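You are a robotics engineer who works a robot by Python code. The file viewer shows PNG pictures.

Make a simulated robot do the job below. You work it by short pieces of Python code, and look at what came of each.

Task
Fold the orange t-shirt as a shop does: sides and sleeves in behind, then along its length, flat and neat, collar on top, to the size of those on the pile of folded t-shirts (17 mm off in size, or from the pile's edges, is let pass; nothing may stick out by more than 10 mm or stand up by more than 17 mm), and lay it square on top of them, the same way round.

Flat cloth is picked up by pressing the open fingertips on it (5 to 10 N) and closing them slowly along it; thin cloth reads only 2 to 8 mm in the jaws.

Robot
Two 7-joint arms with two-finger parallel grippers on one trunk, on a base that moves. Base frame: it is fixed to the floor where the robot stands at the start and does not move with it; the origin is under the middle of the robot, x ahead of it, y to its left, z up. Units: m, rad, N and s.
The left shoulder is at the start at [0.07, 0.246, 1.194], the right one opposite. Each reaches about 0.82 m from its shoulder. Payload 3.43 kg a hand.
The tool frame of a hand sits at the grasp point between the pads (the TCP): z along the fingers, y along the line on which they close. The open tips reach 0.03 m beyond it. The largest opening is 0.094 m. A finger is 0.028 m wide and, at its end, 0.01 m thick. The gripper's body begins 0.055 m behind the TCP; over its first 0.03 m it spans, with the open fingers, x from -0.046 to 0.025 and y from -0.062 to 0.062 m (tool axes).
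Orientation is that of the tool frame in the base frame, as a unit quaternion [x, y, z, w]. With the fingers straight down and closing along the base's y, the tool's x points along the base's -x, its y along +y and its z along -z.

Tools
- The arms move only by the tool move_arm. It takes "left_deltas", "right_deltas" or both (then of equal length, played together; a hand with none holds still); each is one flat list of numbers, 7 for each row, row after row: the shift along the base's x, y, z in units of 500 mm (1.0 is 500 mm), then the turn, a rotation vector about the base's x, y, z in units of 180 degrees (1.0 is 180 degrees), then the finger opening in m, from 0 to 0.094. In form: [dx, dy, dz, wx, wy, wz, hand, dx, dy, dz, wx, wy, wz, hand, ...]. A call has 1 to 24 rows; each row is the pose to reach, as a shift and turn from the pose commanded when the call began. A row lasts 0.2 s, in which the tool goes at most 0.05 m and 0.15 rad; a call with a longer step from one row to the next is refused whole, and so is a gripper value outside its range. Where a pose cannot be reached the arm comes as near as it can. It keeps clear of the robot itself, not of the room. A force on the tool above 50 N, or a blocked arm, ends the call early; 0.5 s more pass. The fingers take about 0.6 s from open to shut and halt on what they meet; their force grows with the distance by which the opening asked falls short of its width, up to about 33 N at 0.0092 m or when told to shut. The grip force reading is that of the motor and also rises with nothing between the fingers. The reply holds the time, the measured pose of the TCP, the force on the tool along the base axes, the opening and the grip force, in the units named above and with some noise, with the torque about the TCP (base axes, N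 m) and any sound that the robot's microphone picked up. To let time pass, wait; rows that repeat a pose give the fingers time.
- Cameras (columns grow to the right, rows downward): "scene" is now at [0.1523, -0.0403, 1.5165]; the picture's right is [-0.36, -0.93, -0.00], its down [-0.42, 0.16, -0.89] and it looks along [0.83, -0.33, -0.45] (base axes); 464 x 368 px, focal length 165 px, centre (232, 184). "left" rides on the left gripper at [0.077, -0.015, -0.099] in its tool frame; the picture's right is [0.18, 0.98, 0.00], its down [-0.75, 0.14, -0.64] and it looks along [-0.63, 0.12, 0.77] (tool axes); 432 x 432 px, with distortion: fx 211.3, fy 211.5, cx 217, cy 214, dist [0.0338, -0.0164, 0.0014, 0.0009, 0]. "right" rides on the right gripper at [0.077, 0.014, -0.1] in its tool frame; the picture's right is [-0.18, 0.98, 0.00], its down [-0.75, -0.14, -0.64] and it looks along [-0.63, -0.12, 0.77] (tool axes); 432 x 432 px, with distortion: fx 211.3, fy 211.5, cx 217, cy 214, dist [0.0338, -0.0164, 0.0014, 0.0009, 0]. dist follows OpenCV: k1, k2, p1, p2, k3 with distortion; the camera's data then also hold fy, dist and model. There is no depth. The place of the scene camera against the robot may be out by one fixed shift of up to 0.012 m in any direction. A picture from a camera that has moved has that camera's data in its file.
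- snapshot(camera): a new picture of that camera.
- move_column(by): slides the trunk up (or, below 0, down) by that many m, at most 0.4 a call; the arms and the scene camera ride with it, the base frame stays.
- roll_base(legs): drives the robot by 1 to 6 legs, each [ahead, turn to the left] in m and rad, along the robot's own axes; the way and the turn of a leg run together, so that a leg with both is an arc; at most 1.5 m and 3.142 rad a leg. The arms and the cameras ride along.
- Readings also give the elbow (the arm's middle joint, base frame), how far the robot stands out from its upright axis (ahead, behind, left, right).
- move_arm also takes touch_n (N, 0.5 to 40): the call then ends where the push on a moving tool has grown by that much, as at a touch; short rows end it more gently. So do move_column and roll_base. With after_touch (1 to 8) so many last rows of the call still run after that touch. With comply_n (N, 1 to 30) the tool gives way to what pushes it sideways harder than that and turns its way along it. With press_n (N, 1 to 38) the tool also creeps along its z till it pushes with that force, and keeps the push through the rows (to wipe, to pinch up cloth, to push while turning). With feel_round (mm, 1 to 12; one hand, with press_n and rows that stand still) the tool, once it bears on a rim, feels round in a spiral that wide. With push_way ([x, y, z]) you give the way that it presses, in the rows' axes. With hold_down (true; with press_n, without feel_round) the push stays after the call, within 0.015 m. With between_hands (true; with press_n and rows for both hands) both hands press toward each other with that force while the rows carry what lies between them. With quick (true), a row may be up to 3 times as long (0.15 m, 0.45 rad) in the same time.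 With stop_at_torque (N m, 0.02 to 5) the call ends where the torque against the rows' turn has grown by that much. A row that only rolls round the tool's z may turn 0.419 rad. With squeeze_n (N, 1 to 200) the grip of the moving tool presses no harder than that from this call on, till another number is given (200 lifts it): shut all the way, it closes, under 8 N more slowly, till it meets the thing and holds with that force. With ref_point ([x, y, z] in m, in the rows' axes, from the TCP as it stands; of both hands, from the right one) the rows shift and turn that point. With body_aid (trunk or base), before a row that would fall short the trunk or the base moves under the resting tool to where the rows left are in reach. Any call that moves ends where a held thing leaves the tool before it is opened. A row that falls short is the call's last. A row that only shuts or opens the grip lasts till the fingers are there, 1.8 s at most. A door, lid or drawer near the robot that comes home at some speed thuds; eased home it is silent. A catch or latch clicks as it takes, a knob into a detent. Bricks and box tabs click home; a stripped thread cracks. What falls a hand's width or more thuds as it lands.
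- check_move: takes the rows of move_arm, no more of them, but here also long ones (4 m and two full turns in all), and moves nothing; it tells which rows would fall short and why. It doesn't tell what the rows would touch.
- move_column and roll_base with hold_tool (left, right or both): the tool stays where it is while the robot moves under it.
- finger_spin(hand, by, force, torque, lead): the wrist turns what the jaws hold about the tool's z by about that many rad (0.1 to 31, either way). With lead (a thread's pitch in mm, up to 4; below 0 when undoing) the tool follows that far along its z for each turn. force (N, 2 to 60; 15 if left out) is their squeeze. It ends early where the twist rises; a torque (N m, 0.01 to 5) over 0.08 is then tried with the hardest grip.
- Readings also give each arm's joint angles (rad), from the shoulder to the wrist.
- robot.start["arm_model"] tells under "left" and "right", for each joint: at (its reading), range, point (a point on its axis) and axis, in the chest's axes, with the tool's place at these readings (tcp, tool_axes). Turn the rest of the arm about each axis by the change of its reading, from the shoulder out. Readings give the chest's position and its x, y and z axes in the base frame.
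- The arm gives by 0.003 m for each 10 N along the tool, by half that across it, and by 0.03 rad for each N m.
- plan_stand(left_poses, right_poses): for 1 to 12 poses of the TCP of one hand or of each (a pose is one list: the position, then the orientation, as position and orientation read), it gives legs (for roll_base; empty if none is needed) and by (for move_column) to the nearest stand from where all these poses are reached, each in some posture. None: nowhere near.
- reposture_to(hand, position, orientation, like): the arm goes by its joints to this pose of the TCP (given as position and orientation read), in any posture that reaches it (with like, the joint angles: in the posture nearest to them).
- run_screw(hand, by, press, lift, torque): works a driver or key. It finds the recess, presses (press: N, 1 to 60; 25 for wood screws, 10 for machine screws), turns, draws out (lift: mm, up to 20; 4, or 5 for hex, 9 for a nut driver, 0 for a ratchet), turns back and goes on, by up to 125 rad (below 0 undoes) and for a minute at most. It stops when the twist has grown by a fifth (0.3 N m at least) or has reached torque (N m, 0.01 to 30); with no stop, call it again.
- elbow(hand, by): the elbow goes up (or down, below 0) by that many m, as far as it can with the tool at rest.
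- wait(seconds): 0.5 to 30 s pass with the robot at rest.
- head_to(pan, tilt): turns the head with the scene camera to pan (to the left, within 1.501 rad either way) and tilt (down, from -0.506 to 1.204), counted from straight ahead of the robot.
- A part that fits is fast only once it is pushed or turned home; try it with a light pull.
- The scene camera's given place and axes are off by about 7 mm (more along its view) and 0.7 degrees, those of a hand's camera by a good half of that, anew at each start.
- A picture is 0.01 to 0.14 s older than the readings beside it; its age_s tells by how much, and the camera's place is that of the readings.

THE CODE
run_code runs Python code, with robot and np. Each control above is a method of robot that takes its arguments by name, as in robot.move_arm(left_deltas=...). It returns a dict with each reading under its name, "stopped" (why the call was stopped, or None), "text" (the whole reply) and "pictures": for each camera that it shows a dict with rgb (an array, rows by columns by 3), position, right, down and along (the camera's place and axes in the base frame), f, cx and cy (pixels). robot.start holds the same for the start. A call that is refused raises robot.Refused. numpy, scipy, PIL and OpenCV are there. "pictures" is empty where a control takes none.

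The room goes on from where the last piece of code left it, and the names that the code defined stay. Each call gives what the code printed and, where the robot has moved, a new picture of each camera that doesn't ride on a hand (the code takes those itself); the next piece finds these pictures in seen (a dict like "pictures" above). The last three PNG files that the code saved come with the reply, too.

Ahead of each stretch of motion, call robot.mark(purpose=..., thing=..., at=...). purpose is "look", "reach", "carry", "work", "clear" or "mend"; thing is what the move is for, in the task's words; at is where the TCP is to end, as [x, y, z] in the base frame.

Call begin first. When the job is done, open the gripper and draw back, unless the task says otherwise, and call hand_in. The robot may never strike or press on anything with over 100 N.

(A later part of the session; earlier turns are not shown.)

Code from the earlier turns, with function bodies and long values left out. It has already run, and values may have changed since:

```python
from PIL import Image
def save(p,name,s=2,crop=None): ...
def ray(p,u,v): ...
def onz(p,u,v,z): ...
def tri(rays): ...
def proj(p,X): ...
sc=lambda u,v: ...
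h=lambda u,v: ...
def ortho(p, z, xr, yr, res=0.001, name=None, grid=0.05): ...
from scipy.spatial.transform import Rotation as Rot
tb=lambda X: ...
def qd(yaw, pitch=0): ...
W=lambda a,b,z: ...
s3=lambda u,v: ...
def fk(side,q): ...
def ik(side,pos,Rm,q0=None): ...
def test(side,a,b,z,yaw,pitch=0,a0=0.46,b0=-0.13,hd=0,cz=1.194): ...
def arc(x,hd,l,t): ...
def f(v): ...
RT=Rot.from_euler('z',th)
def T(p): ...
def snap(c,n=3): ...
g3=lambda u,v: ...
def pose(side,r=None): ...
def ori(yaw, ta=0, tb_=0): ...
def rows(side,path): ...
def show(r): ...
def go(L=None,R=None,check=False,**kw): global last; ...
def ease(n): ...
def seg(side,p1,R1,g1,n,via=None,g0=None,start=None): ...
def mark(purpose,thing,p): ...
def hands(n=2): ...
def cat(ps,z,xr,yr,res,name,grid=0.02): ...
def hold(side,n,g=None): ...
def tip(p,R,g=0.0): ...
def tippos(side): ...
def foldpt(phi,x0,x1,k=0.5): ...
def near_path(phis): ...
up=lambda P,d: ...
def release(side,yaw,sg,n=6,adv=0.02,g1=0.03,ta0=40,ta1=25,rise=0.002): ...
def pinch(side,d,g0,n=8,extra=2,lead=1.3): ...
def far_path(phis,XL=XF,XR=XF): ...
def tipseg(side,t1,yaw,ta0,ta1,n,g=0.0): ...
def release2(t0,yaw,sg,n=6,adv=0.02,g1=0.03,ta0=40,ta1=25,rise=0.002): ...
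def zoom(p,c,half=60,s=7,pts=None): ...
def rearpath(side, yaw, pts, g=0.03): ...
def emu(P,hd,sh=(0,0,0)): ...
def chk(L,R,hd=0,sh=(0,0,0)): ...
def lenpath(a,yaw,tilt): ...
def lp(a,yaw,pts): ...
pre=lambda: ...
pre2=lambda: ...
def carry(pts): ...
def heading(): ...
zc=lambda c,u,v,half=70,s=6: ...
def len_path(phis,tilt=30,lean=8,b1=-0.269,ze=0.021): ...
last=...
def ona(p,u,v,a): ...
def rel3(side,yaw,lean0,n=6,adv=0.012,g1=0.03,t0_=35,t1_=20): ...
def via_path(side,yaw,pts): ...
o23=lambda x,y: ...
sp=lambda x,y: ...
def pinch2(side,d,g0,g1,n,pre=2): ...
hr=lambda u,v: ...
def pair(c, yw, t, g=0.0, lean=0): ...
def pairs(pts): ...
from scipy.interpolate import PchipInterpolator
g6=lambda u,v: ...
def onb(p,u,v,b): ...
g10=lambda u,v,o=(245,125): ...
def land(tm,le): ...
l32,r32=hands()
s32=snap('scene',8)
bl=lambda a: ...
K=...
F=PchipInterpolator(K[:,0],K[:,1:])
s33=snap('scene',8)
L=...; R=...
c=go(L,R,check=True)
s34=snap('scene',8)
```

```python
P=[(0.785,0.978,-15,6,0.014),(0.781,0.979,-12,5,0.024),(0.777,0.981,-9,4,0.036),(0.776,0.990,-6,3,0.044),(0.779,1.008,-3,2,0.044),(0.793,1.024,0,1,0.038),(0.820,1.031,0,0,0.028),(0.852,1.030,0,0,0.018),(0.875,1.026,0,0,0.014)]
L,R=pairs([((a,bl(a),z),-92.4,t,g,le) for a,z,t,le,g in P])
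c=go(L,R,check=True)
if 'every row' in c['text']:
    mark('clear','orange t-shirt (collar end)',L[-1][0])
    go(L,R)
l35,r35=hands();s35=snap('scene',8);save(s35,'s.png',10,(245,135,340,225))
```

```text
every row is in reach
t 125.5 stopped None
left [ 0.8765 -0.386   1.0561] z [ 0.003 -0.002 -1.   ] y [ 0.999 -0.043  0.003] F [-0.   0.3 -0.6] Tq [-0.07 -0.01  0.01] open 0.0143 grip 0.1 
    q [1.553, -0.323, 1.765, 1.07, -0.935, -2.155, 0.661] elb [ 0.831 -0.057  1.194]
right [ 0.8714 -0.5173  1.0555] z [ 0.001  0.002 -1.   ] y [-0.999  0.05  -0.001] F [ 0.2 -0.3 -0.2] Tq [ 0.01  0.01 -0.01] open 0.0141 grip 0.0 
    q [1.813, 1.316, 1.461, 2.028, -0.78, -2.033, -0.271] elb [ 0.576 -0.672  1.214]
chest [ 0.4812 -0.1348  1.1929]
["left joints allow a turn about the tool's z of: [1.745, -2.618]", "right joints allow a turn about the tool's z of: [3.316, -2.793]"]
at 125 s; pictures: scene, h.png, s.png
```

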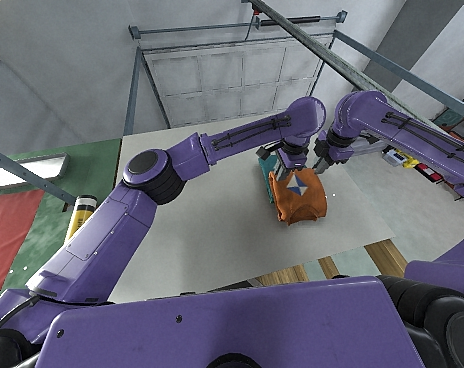

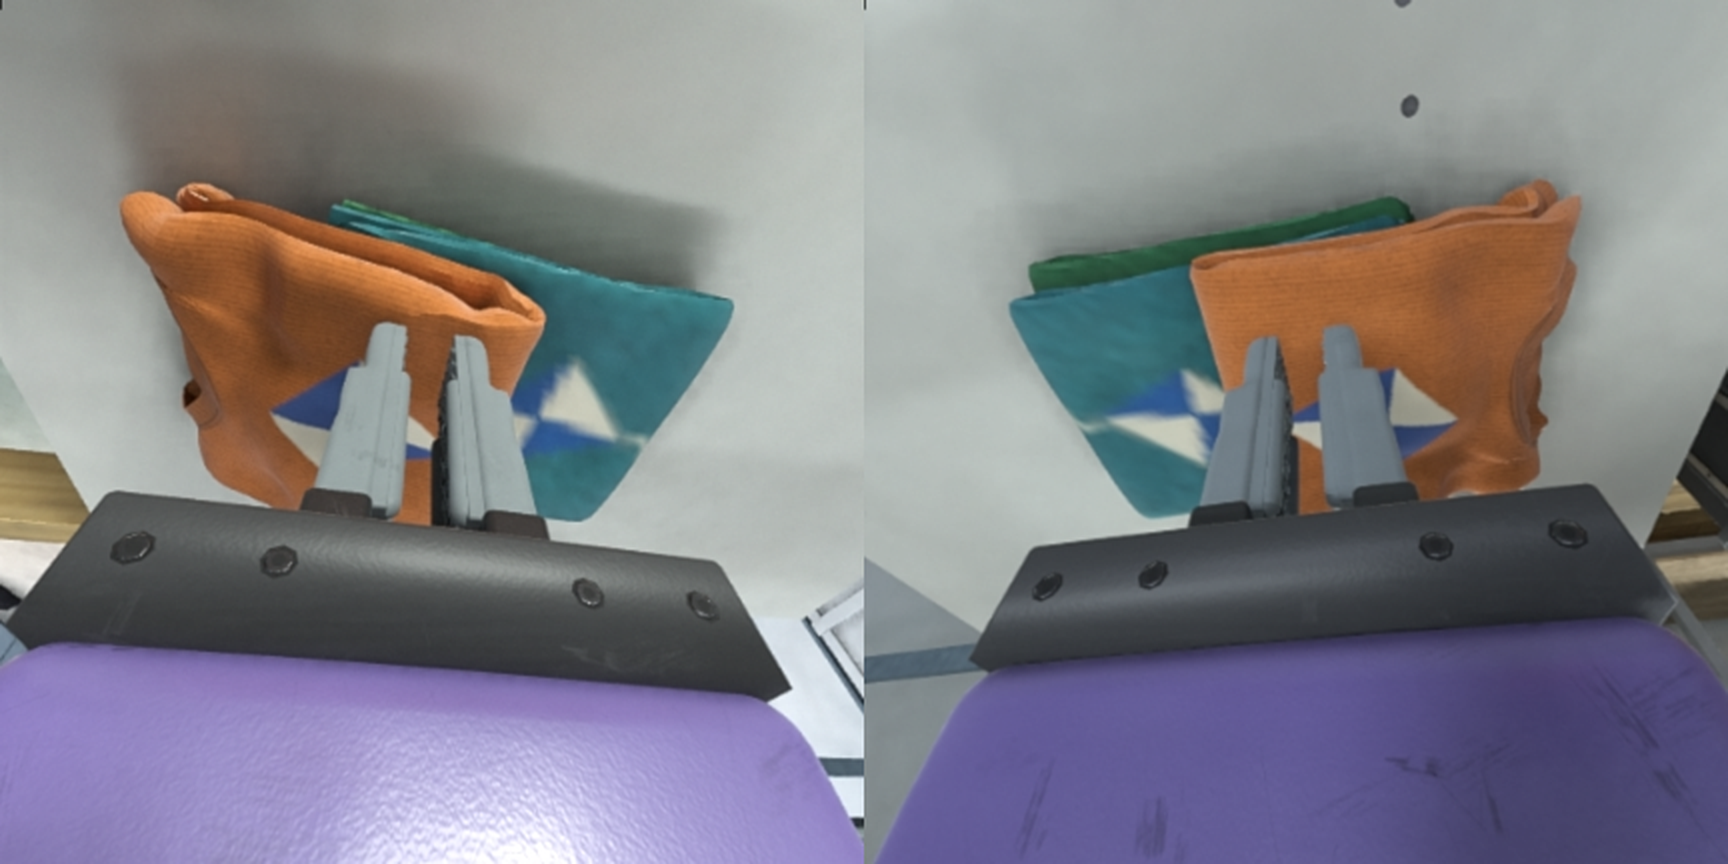

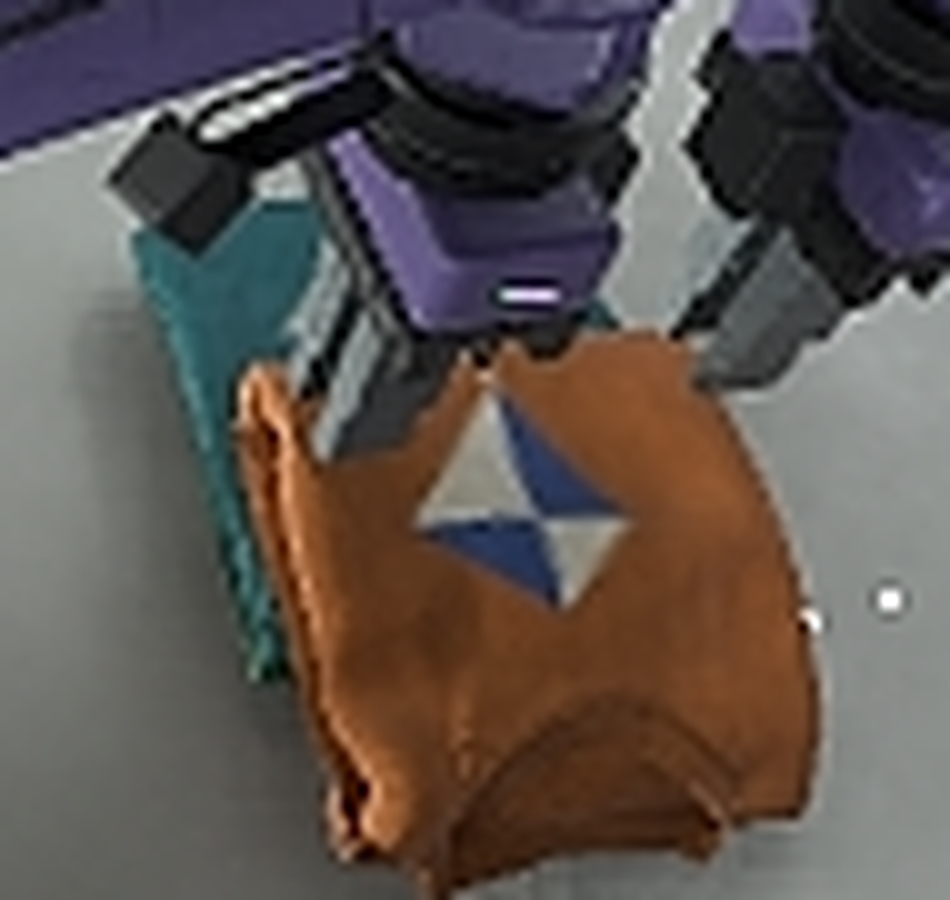

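```python
Image.fromarray(np.hstack([zoom(l35,(110,115),55,7),zoom(r35,(315,115),55,7)])).save('z.png')
o=(245,135)
print('closed L',tri([ray(l35,*h(544,322)),ray(s35,*g10(258,368,o))]),'closed R',tri([ray(r35,*hr(1192,266)),ray(s35,*g10(680,338,o))]))
print('hem L',tri([ray(l35,*h(195,184)),ray(s35,*g10(340,850,o))]))
print('sh L',tri([ray(l35,*h(128,197)),ray(s35,*g10(385,850,o))]),'sh R',tri([ray(r35,*hr(1580,197)),ray(s35,*g10(810,815,o))]))
print('logo tip',tri([ray(l35,*h(272,413)),ray(r35,*hr(1457,421)),ray(s35,*g10(565,610,o))]))
print('pile far',tri([ray(l35,*h(732,303)),ray(r35,*hr(1148,518))]),tri([ray(l35,*h(580,520)),ray(r35,*hr(1011,304))]))
cat([l35,r35],0.975,(0.70,1.04),(-0.58,-0.32),0.0005,'p.png')
```

```text
closed L (array([ 0.9219, -0.3797,  0.991 ]), [0.0002, 0.0002]) closed R (array([ 0.9094, -0.5452,  0.9755]), [0.0017, 0.0017])
hem L (array([ 0.7638, -0.3615,  0.9331]), [0.0012, 0.0012])
sh L (array([ 0.7512, -0.3628,  0.9649]), [0.0007, 0.0007]) sh R (array([ 0.737 , -0.5198,  0.9331]), [0.0001, 0.0001])
logo tip (array([ 0.8062, -0.4443,  0.9888]), [0.0019, 0.001, 0.0017])
pile far (array([ 1.0218, -0.3731,  0.9552]), [0.0, 0.0]) (array([ 1.0085, -0.5426,  0.9579]), [0.0003, 0.0003])
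at 125 s; pictures: z.png, t.png, p.png
```

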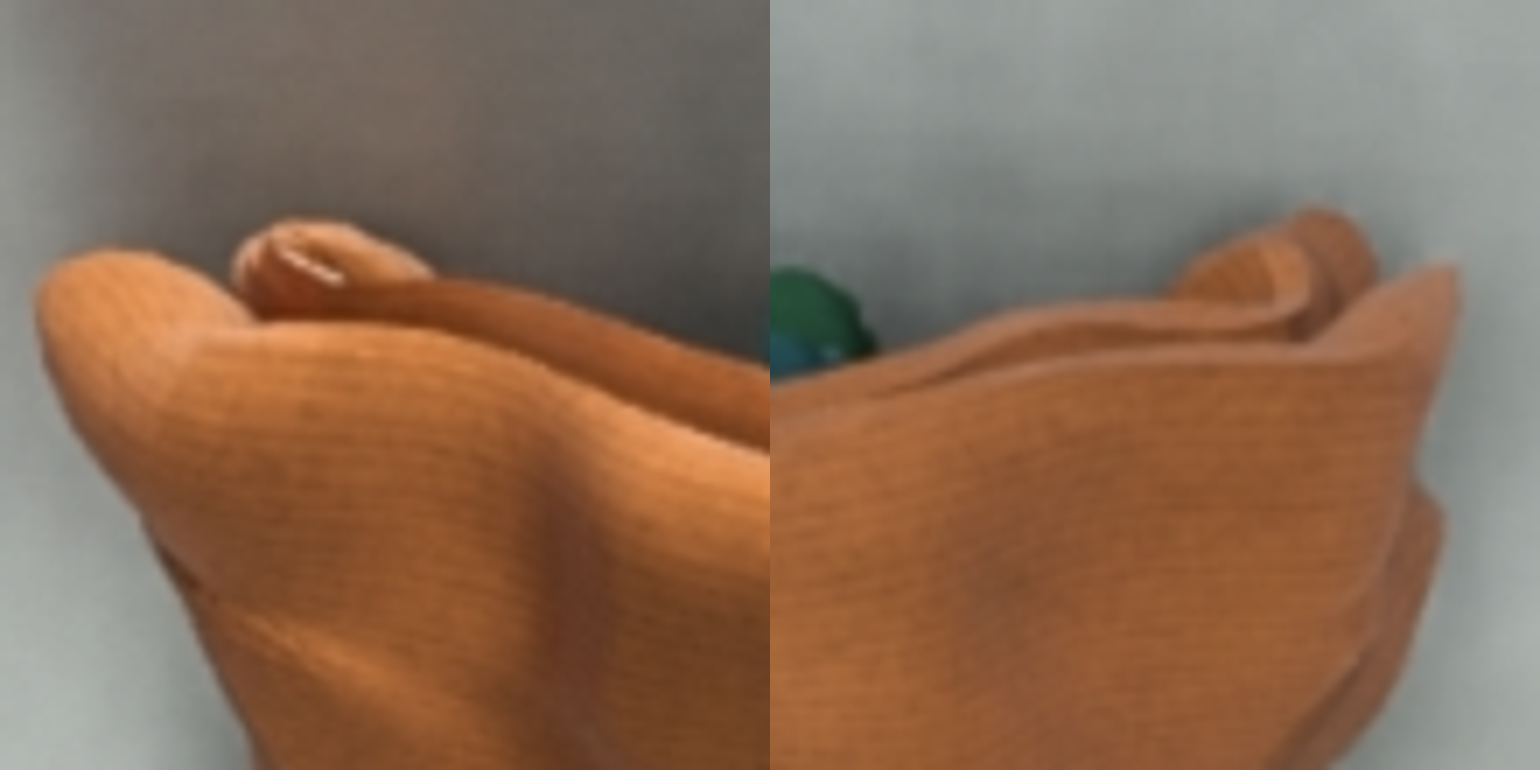

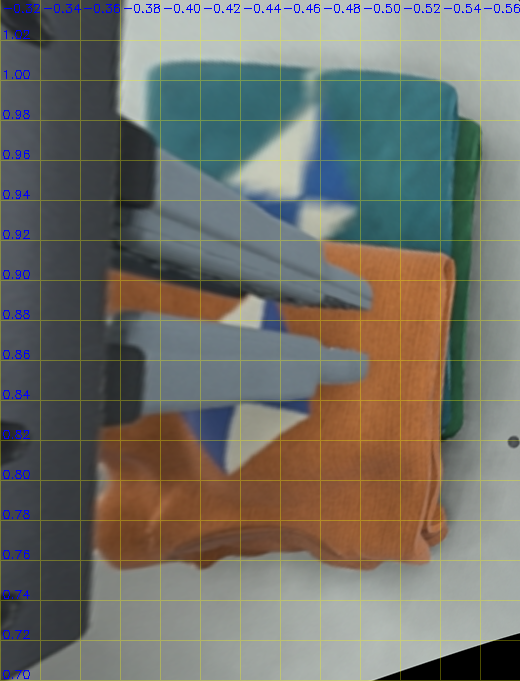

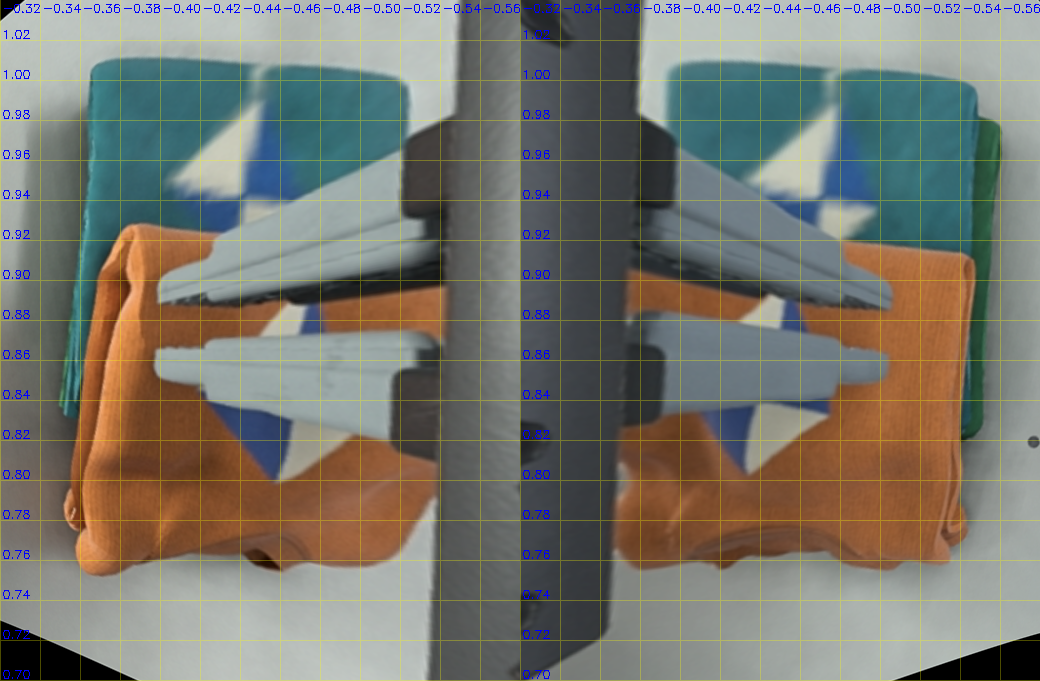

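```python
PL,PR=np.array([0.900,-0.395]),np.array([0.891,-0.526])
OL,OR=ori(-93.5),ori(86.5)
def dn(P,O,t0): return [tip((t0[0]+(P[0]-t0[0])*u,t0[1]+(P[1]-t0[1])*u,z),O,0.014) for u,z in [(0.55,1.02),(0.9,1.008),(1,0.994),(1,0.984),(1,0.978)]]
L,R=dn(PL,OL,tippos('left')),dn(PR,OR,tippos('right'))
c=go(L,R,check=True)
if 'every row' in c['text']:
    mark('reach','orange t-shirt (closed end)',L[-1][0])
    go(L,R)
    def slide(side,d,n,pre=0):
        p,R_=pose(side);return [(p,R_,0.014)]*pre+[(p+np.array(d)*s,R_,0.014) for s in ease(n)]
    mark('carry','orange t-shirt (slide it square onto the pile)',(0.994,-0.39,1.002))
    go(slide('left',(0.03,0.0015,0),5,5),slide('right',(0.03,0.0015,0),5,5),press_n=4)
l36,r36=hands();s36=snap('scene',8);save(s36,'s.png',10,(245,135,340,225))
```

```text
every row is in reach
t 127.0 stopped None
left [ 0.9006 -0.3951  1.0087] z [-0.003 -0.    -1.   ] y [ 0.998 -0.059 -0.003] F [-0.5  0.2  1.1] Tq [-0.05 -0.07 -0.01] open 0.0143 grip 0.0 
    q [1.459, -0.379, 1.747, 0.915, -1.084, -2.068, 0.485] elb [ 0.821 -0.07   1.17 ]
right [ 0.8914 -0.5259  1.0081] z [ 0.001  0.002 -1.   ] y [-0.998  0.06  -0.001] F [0.3 0.2 1.4] Tq [-0.01  0.01  0.  ] open 0.0141 grip 0.1 
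    q [1.717, 1.276, 1.421, 1.955, -0.935, -1.874, -0.382] elb [ 0.588 -0.67   1.205]
chest [ 0.4814 -0.1346  1.1932]
["left joints allow a turn about the tool's z of: [1.222, -2.618]", "right joints allow a turn about the tool's z of: [3.491, -2.618]"]
t 129.8 stopped None
left [ 0.9298 -0.3934  1.004 ] z [-0.004  0.001 -1.   ] y [ 0.998 -0.059 -0.004] F [-1.7 -0.4  2.5] Tq [ 0.01 -0.05  0.  ] open 0.0143 grip 0.3 
    q [1.47, -0.415, 1.747, 0.763, -1.108, -2.032, 0.353] elb [ 0.816 -0.079  1.173]
right [ 0.9211 -0.5245  1.0033] z [ 0.001  0.002 -1.   ] y [-0.998  0.06  -0.001] F [-1.1  0.1  1.2] Tq [-0.03 -0.04 -0.01] open 0.0141 grip 0.5 
    q [1.709, 1.178, 1.408, 1.834, -0.944, -1.847, -0.419] elb [ 0.615 -0.661  1.208]
chest [ 0.4811 -0.1347  1.1932]
["left joints allow a turn about the tool's z of: [3.316, -2.618]", "right joints allow a turn about the tool's z of: [3.491, -2.618]"]
at 130 s; pictures: scene, h.png, s.png
```

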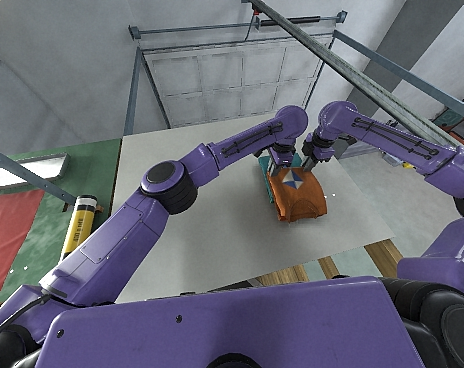

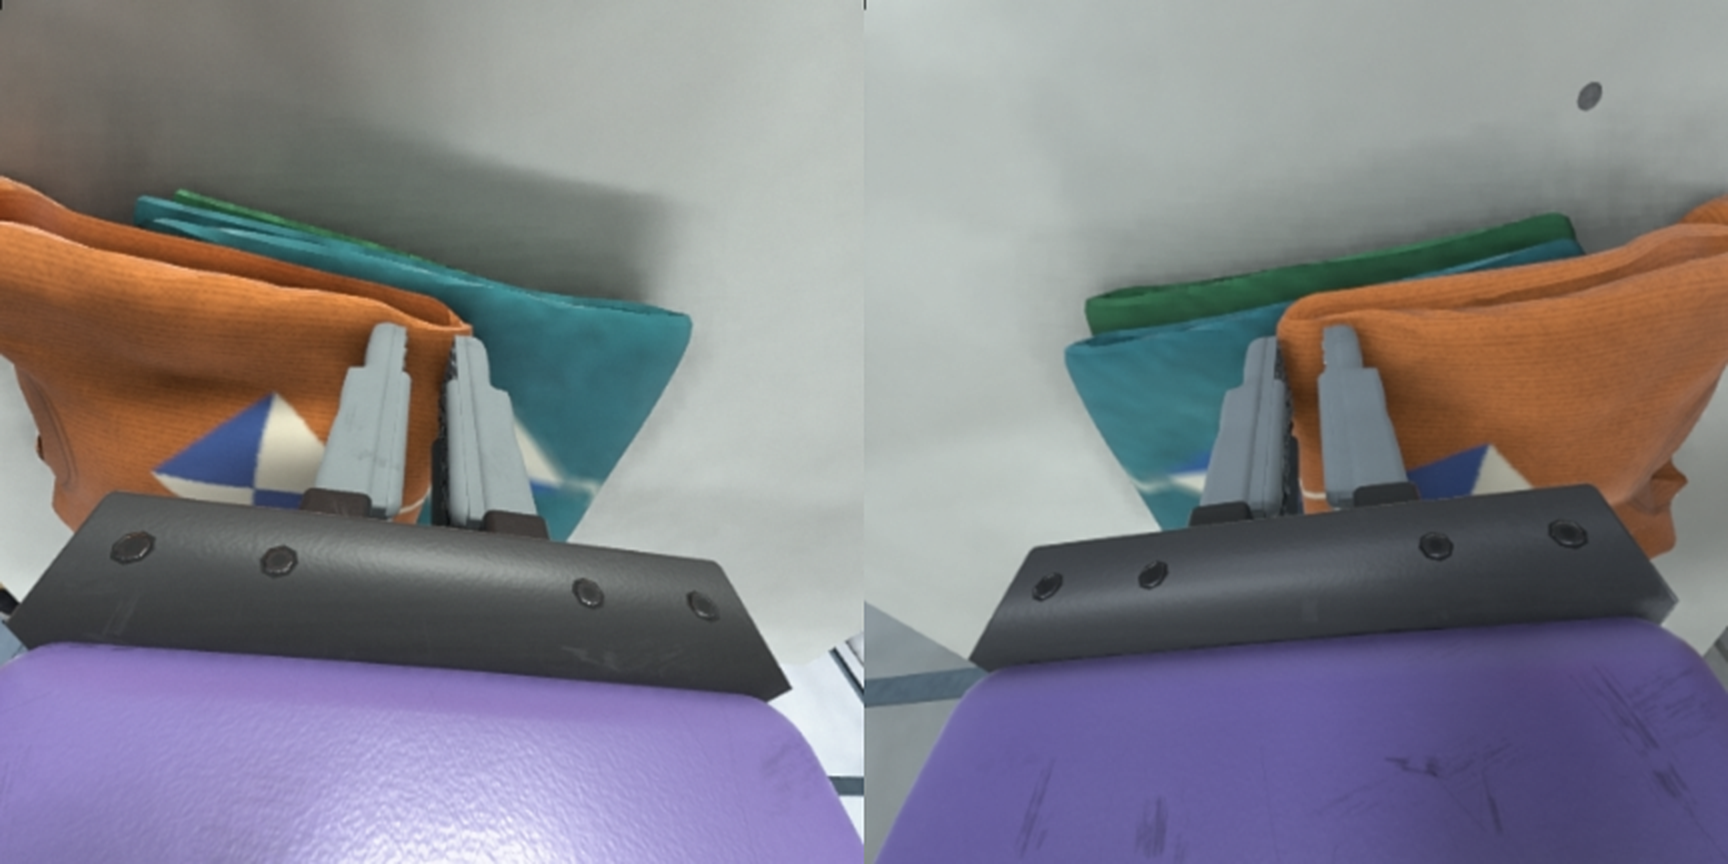

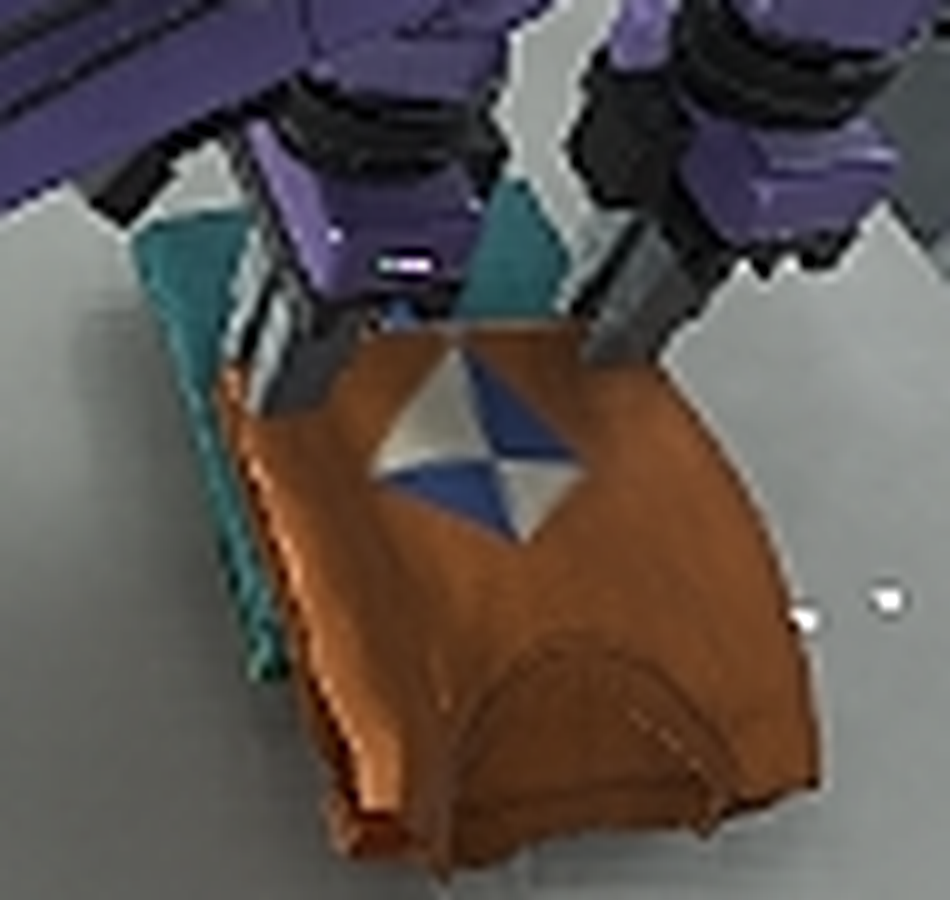

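```python
def wp(p,R_): return [float(x) for x in RT.apply(p)]+[float(x) for x in (RT*R_).as_quat()]
r=robot.plan_stand(left_poses=[wp((1.012,-0.39,1.0),OL),wp((0.82,-0.385,1.0),OL)],right_poses=[wp((1.0,-0.525,1.0),OR),wp((0.81,-0.515,1.0),OR)]);print(r['text'])
C0=RT.inv().apply(last['chest position']);C0[2]=0;H=heading();print(H)
for hd,sh in ((-16,0),(-20,-0.005),(-24,-0.01)):
    L=[tip((a,-0.392,z),OL,0.02) for a,z in [(0.91,0.974),(0.95,1.0),(1.01,1.0),(1.01,0.972),(0.82,0.972)]]
    R=[tip((a-0.008,-0.523,z),OR,0.02) for a,z in [(0.91,0.974),(0.95,1.0),(1.01,1.0),(1.01,0.972),(0.82,0.972)]]
    print(hd,chk(L,R,hd-H,(sh,0,0))[:260])
print('closed',onz(l36,*h(472,328),0.972),onz(r36,*hr(1279,322),0.972),'logo tip',tri([ray(l36,*h(153,474)),ray(s36,*g10(522,545,(245,135)))]))
print('pile corners',onz(l36,*h(690,320),0.957),onz(r36,*hr(1067,350),0.957))
```

```text
legs: None
by: None
-8.18523202922582
-16 every row is in reach
-20 every row is in reach
-24 every row is in reach
closed [ 0.9405 -0.3779  0.972 ] [ 0.9241 -0.5417  0.972 ] logo tip (array([ 0.8315, -0.4393,  0.9926]), [0.0013, 0.0013])
pile corners [ 1.0208 -0.372   0.957 ] [ 1.0095 -0.5431  0.957 ]
at 130 s; pictures: scene
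```

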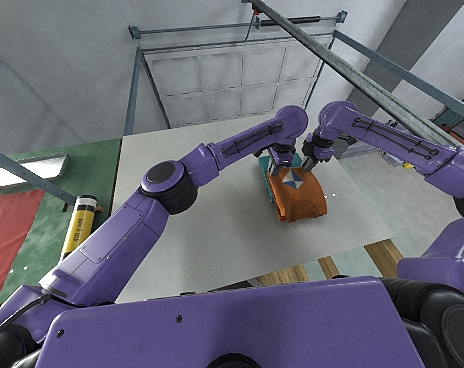

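```python
mark('mend','orange t-shirt (roll the fold back)',(0.900,-0.395,1.003))
go(slide('left',(-0.030,-0.0015,0),6,1),slide('right',(-0.030,-0.0015,0),6,1),press_n=4)
l37,r37=hands();s37=snap('scene',8);save(s37,'s.png',10,(245,135,340,225))
```

```text
t 131.7 stopped None
left [ 0.902  -0.3941  1.0016] z [-0.002  0.001 -1.   ] y [ 0.998 -0.057 -0.002] F [ 2.3 -0.2  2.1] Tq [-0.    0.04  0.01] open 0.0143 grip 0.1 
    q [1.47, -0.372, 1.705, 0.918, -1.073, -2.023, 0.464] elb [ 0.822 -0.068  1.171]
right [ 0.8921 -0.5255  1.0008] z [ 0.001  0.002 -1.   ] y [-0.998  0.06  -0.001] F [3.2 0.7 2.3] Tq [-0.05  0.1  -0.03] open 0.0139 grip 0.0 
    q [1.726, 1.276, 1.391, 1.955, -0.958, -1.841, -0.396] elb [ 0.588 -0.67   1.205]
chest [ 0.482  -0.1343  1.1932]
["left joints allow a turn about the tool's z of: [1.571, -2.618]", "right joints allow a turn about the tool's z of: [3.491, -2.618]"]
at 132 s; pictures: scene, h.png, s.png
```

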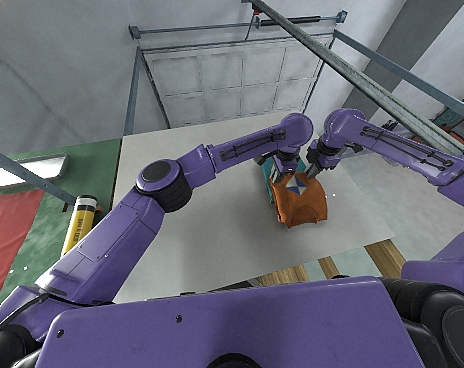

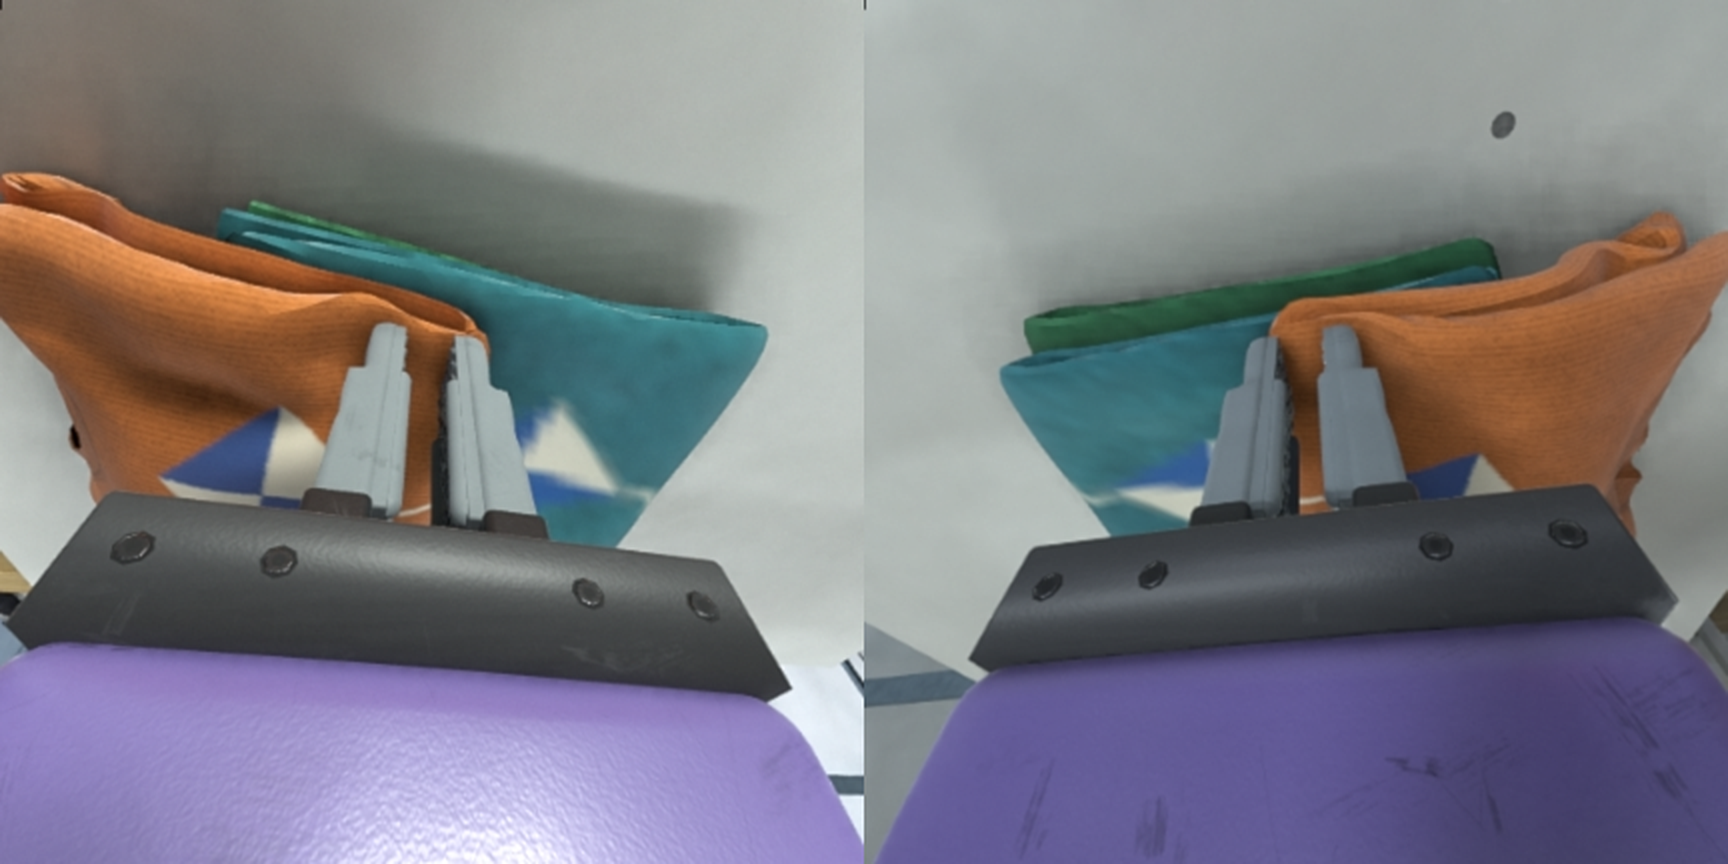

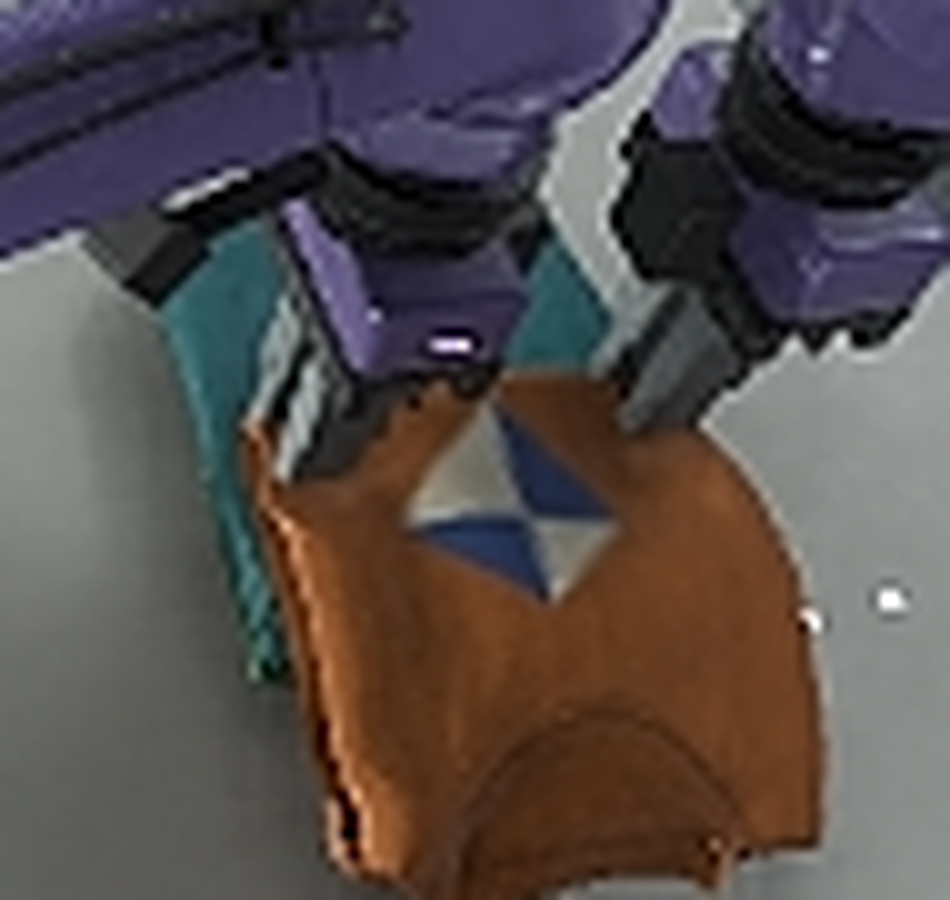

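```python
eL,eR=onz(l37,*h(484,338),0.970),onz(r37,*hr(1271,326),0.970);print('closed',eL,eR)
print('logo centre',tri([ray(l37,*h(262,497)),ray(s37,*g10(528,520,(245,135)))]),'tip',tri([ray(l37,*h(161,479)),ray(s37,*g10(552,603,(245,135)))]))
OL8,OR8=Rot.from_euler('z',np.radians(-94))*ori(0,0,-7),Rot.from_euler('z',np.radians(-94))*ori(180,0,-7)
aL=eL[0]-0.001-0.0175;aR=eR[0]+0.001-0.0175
tl,tr=tippos('left'),tippos('right')
def rise(t0,a,O0,O1):
    rv=(O1*O0.inv()).as_rotvec()
    return [tip((t0[0]+(a-t0[0])*u,t0[1],z),Rot.from_rotvec(rv*u)*O0,g) for u,z,g in [(0,0.982,0.014),(0.1,0.993,0.014),(0.5,0.999,0.03),(1,1.0,0.045)]]
OL0=Rot.from_euler('z',np.radians(-94))*ori(0,0,-3)
L,R=rise(tl,aL,OL,OL0),rise(tr,aR,OR,OR8)
c=go(L,R,check=True)
if 'every row' in c['text']:
    mark('reach','orange t-shirt (closed end)',(aL,-0.394,0.998))
    go(L,R)
    last=robot.roll_base(legs=[[-0.004,float(np.radians(-17-heading()))]],hold_tool='both');show(last);print(heading(),last['text'][-200:])
l38,r38=hands();s38=snap('scene',8)
cat([l38,r38],0.972,(0.70,1.04),(-0.58,-0.32),0.0005,'p.png')
```

```text
closed [ 0.9175 -0.3814  0.97  ] [ 0.8979 -0.5422  0.97  ]
logo centre (array([ 0.8419, -0.4463,  0.991 ]), [0.0016, 0.0016]) tip (array([ 0.8091, -0.4377,  0.9939]), [0.0012, 0.0012])
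every row is in reach
t 133.1 stopped None
left [ 0.8987 -0.3951  1.0296] z [-0.049  0.002 -0.999] y [ 0.996 -0.076 -0.049] F [ 0.1  0.6 -0.2] Tq [-0.09  0.01  0.  ] open 0.0452 grip 0.1 
    q [1.527, -0.389, 1.731, 0.873, -0.958, -2.087, 0.463] elb [ 0.821 -0.073  1.187]
right [ 0.8845 -0.5257  1.0291] z [-0.122  0.005 -0.993] y [-0.991  0.063  0.122] F [ 0.5 -0.2 -0.2] Tq [ 0.04  0.08 -0.03] open 0.0446 grip 0.2 
    q [1.815, 1.22, 1.36, 1.885, -0.731, -2.051, -0.298] elb [ 0.602 -0.665  1.218]
chest [ 0.4816 -0.1347  1.1932]
["left joints allow a turn about the tool's z of: [0.698, -2.618]", "right joints allow a turn about the tool's z of: [4.887, -2.793]"]
t 135.3 stopped None
left [ 0.9006 -0.3939  1.0293] z [-0.048 -0.    -0.999] y [ 0.996 -0.076 -0.048] F [0.1 0.1 0.3] Tq [-0.03 -0.    0.  ] open 0.0452 grip 0.0 
    q [1.503, -0.127, 1.742, 1.129, -0.939, -2.108, 0.618] elb [ 0.868 -0.063  1.179]
right [ 0.8863 -0.5248  1.0282] z [-0.127  0.004 -0.992] y [-0.99   0.066  0.127] F [-0.3  0.1  0.7] Tq [-0.03 -0.07 -0.03] open 0.0446 grip 0.0 
    q [1.756, 0.923, 1.403, 1.7, -0.728, -2.025, -0.356] elb [ 0.599 -0.65   1.225]
chest [ 0.4783 -0.1337  1.1933]
-16.846819579694323 ands out: [0.58, 0.27, 0.31, 0.53]
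chest position: [0.4092, -0.2814, 1.1933]
chest axes: [[0.8116, -0.5842, -0.0005], [0.5842, 0.8116, -0.0001], [0.0004, -0.0002, 1.0]]
head pan, tilt: [-0.099, 1.002]
at 135 s; pictures: scene, h.png, t.png, p.png
```

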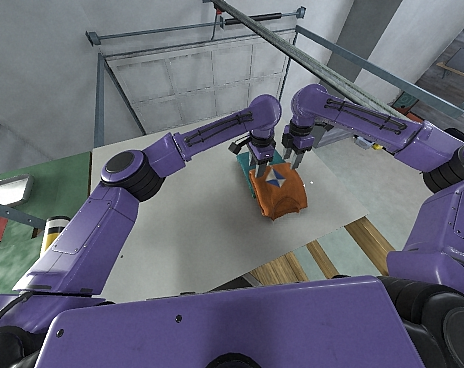

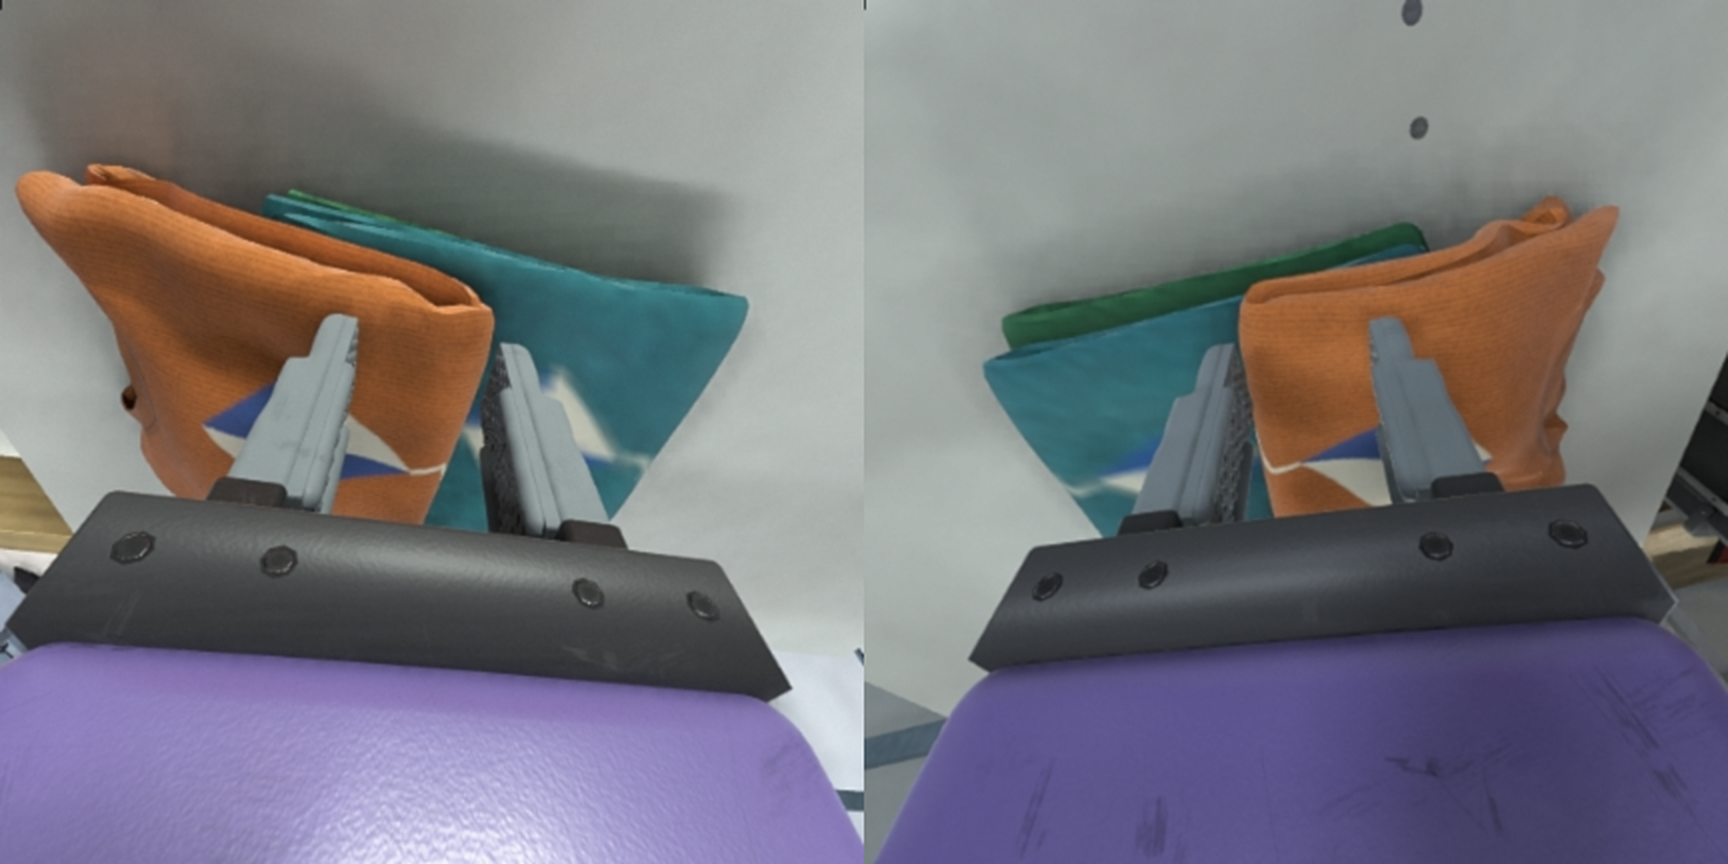

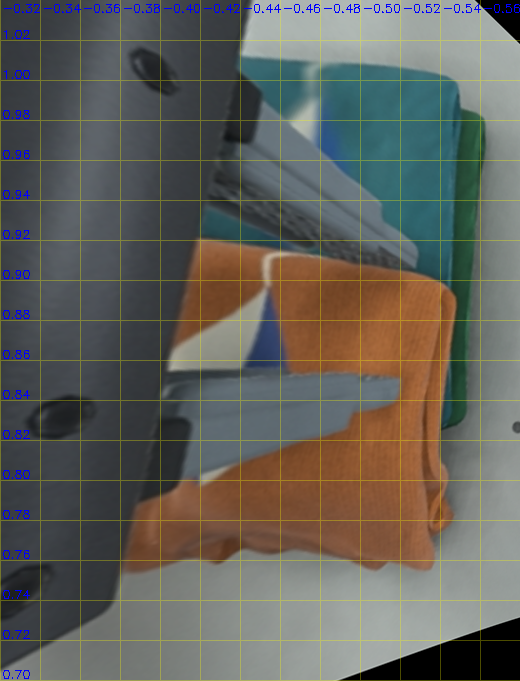

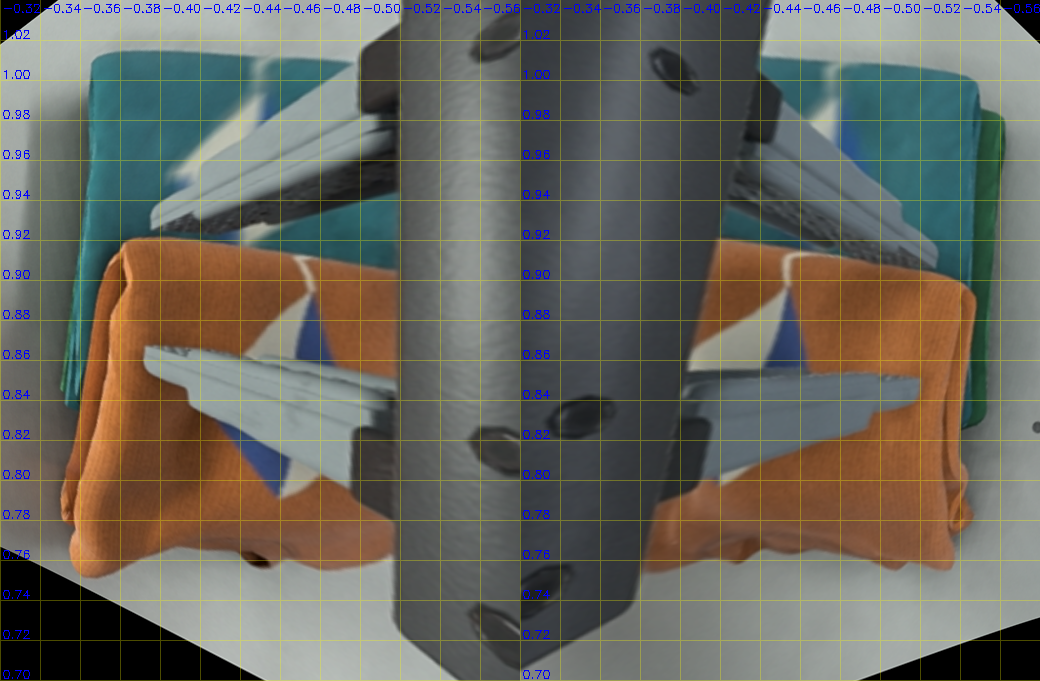

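```python
Z=Rot.from_euler('z',np.radians(-96.5));OLp,ORp=Z*ori(0,0,-7),Z*ori(180,0,-7)
def tipto(side,t1,O1,g1,n):
    t0=tippos(side);O0=pose(side)[1];rv=(O1*O0.inv()).as_rotvec();g0=last[side+'_opening']
    return [tip(t0+(np.array(t1)-t0)*s,Rot.from_rotvec(rv*s)*O0,g0+(g1-g0)*s) for s in ease(n)]
L,R=tipto('left',(0.9015,-0.396,0.972),OLp,0.045,4),tipto('right',(0.8835,-0.525,0.972),ORp,0.045,4)
c=go(L,R,check=True)
if 'every row' in c['text']:
    mark('reach','orange t-shirt (closed end)',L[-1][0])
    go(L,R)
    go(hold('left',4,0.045),hold('right',4,0.045),press_n=5)
l39,r39=hands()
```

```text
every row is in reach
t 136.6 stopped None
left [ 0.9049 -0.3961  1.0023] z [-0.122  0.013 -0.992] y [ 0.986 -0.109 -0.123] F [-0.   0.4  1.3] Tq [-0.06 -0.02  0.  ] open 0.0452 grip 0.1 
    q [1.454, -0.157, 1.735, 1.03, -0.934, -2.087, 0.504] elb [ 0.863 -0.07   1.165]
right [ 0.8869 -0.526   1.0027] z [-0.115  0.016 -0.993] y [-0.987  0.113  0.116] F [ 0.1 -0.5  1.1] Tq [ 0.08 -0.02 -0.01] open 0.0446 grip 0.1 
    q [1.712, 0.932, 1.389, 1.702, -0.801, -1.937, -0.363] elb [ 0.597 -0.652  1.216]
chest [ 0.4777 -0.1339  1.1933]
["left joints allow a turn about the tool's z of: [3.665, -2.967]", "right joints allow a turn about the tool's z of: [4.712, -3.142]"]
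t 137.7 stopped None
left [ 0.9048 -0.396   0.9997] z [-0.121  0.012 -0.993] y [ 0.987 -0.109 -0.121] F [0.6 0.5 2.4] Tq [-0.06  0.05  0.  ] open 0.0452 grip 0.4 
    q [1.449, -0.157, 1.731, 1.03, -0.941, -2.08, 0.499] elb [ 0.862 -0.07   1.164]
right [ 0.8861 -0.5255  0.9997] z [-0.115  0.013 -0.993] y [-0.987  0.113  0.116] F [ 0.4 -0.4  2.2] Tq [ 0.05 -0.02  0.01] open 0.0445 grip 0.2 
    q [1.707, 0.934, 1.386, 1.707, -0.812, -1.929, -0.367] elb [ 0.597 -0.652  1.215]
chest [ 0.4777 -0.1336  1.1933]
["left joints allow a turn about the tool's z of: [3.665, -2.967]", "right joints allow a turn about the tool's z of: [4.712, -3.142]"]
at 138 s; pictures: scene, h.png
```

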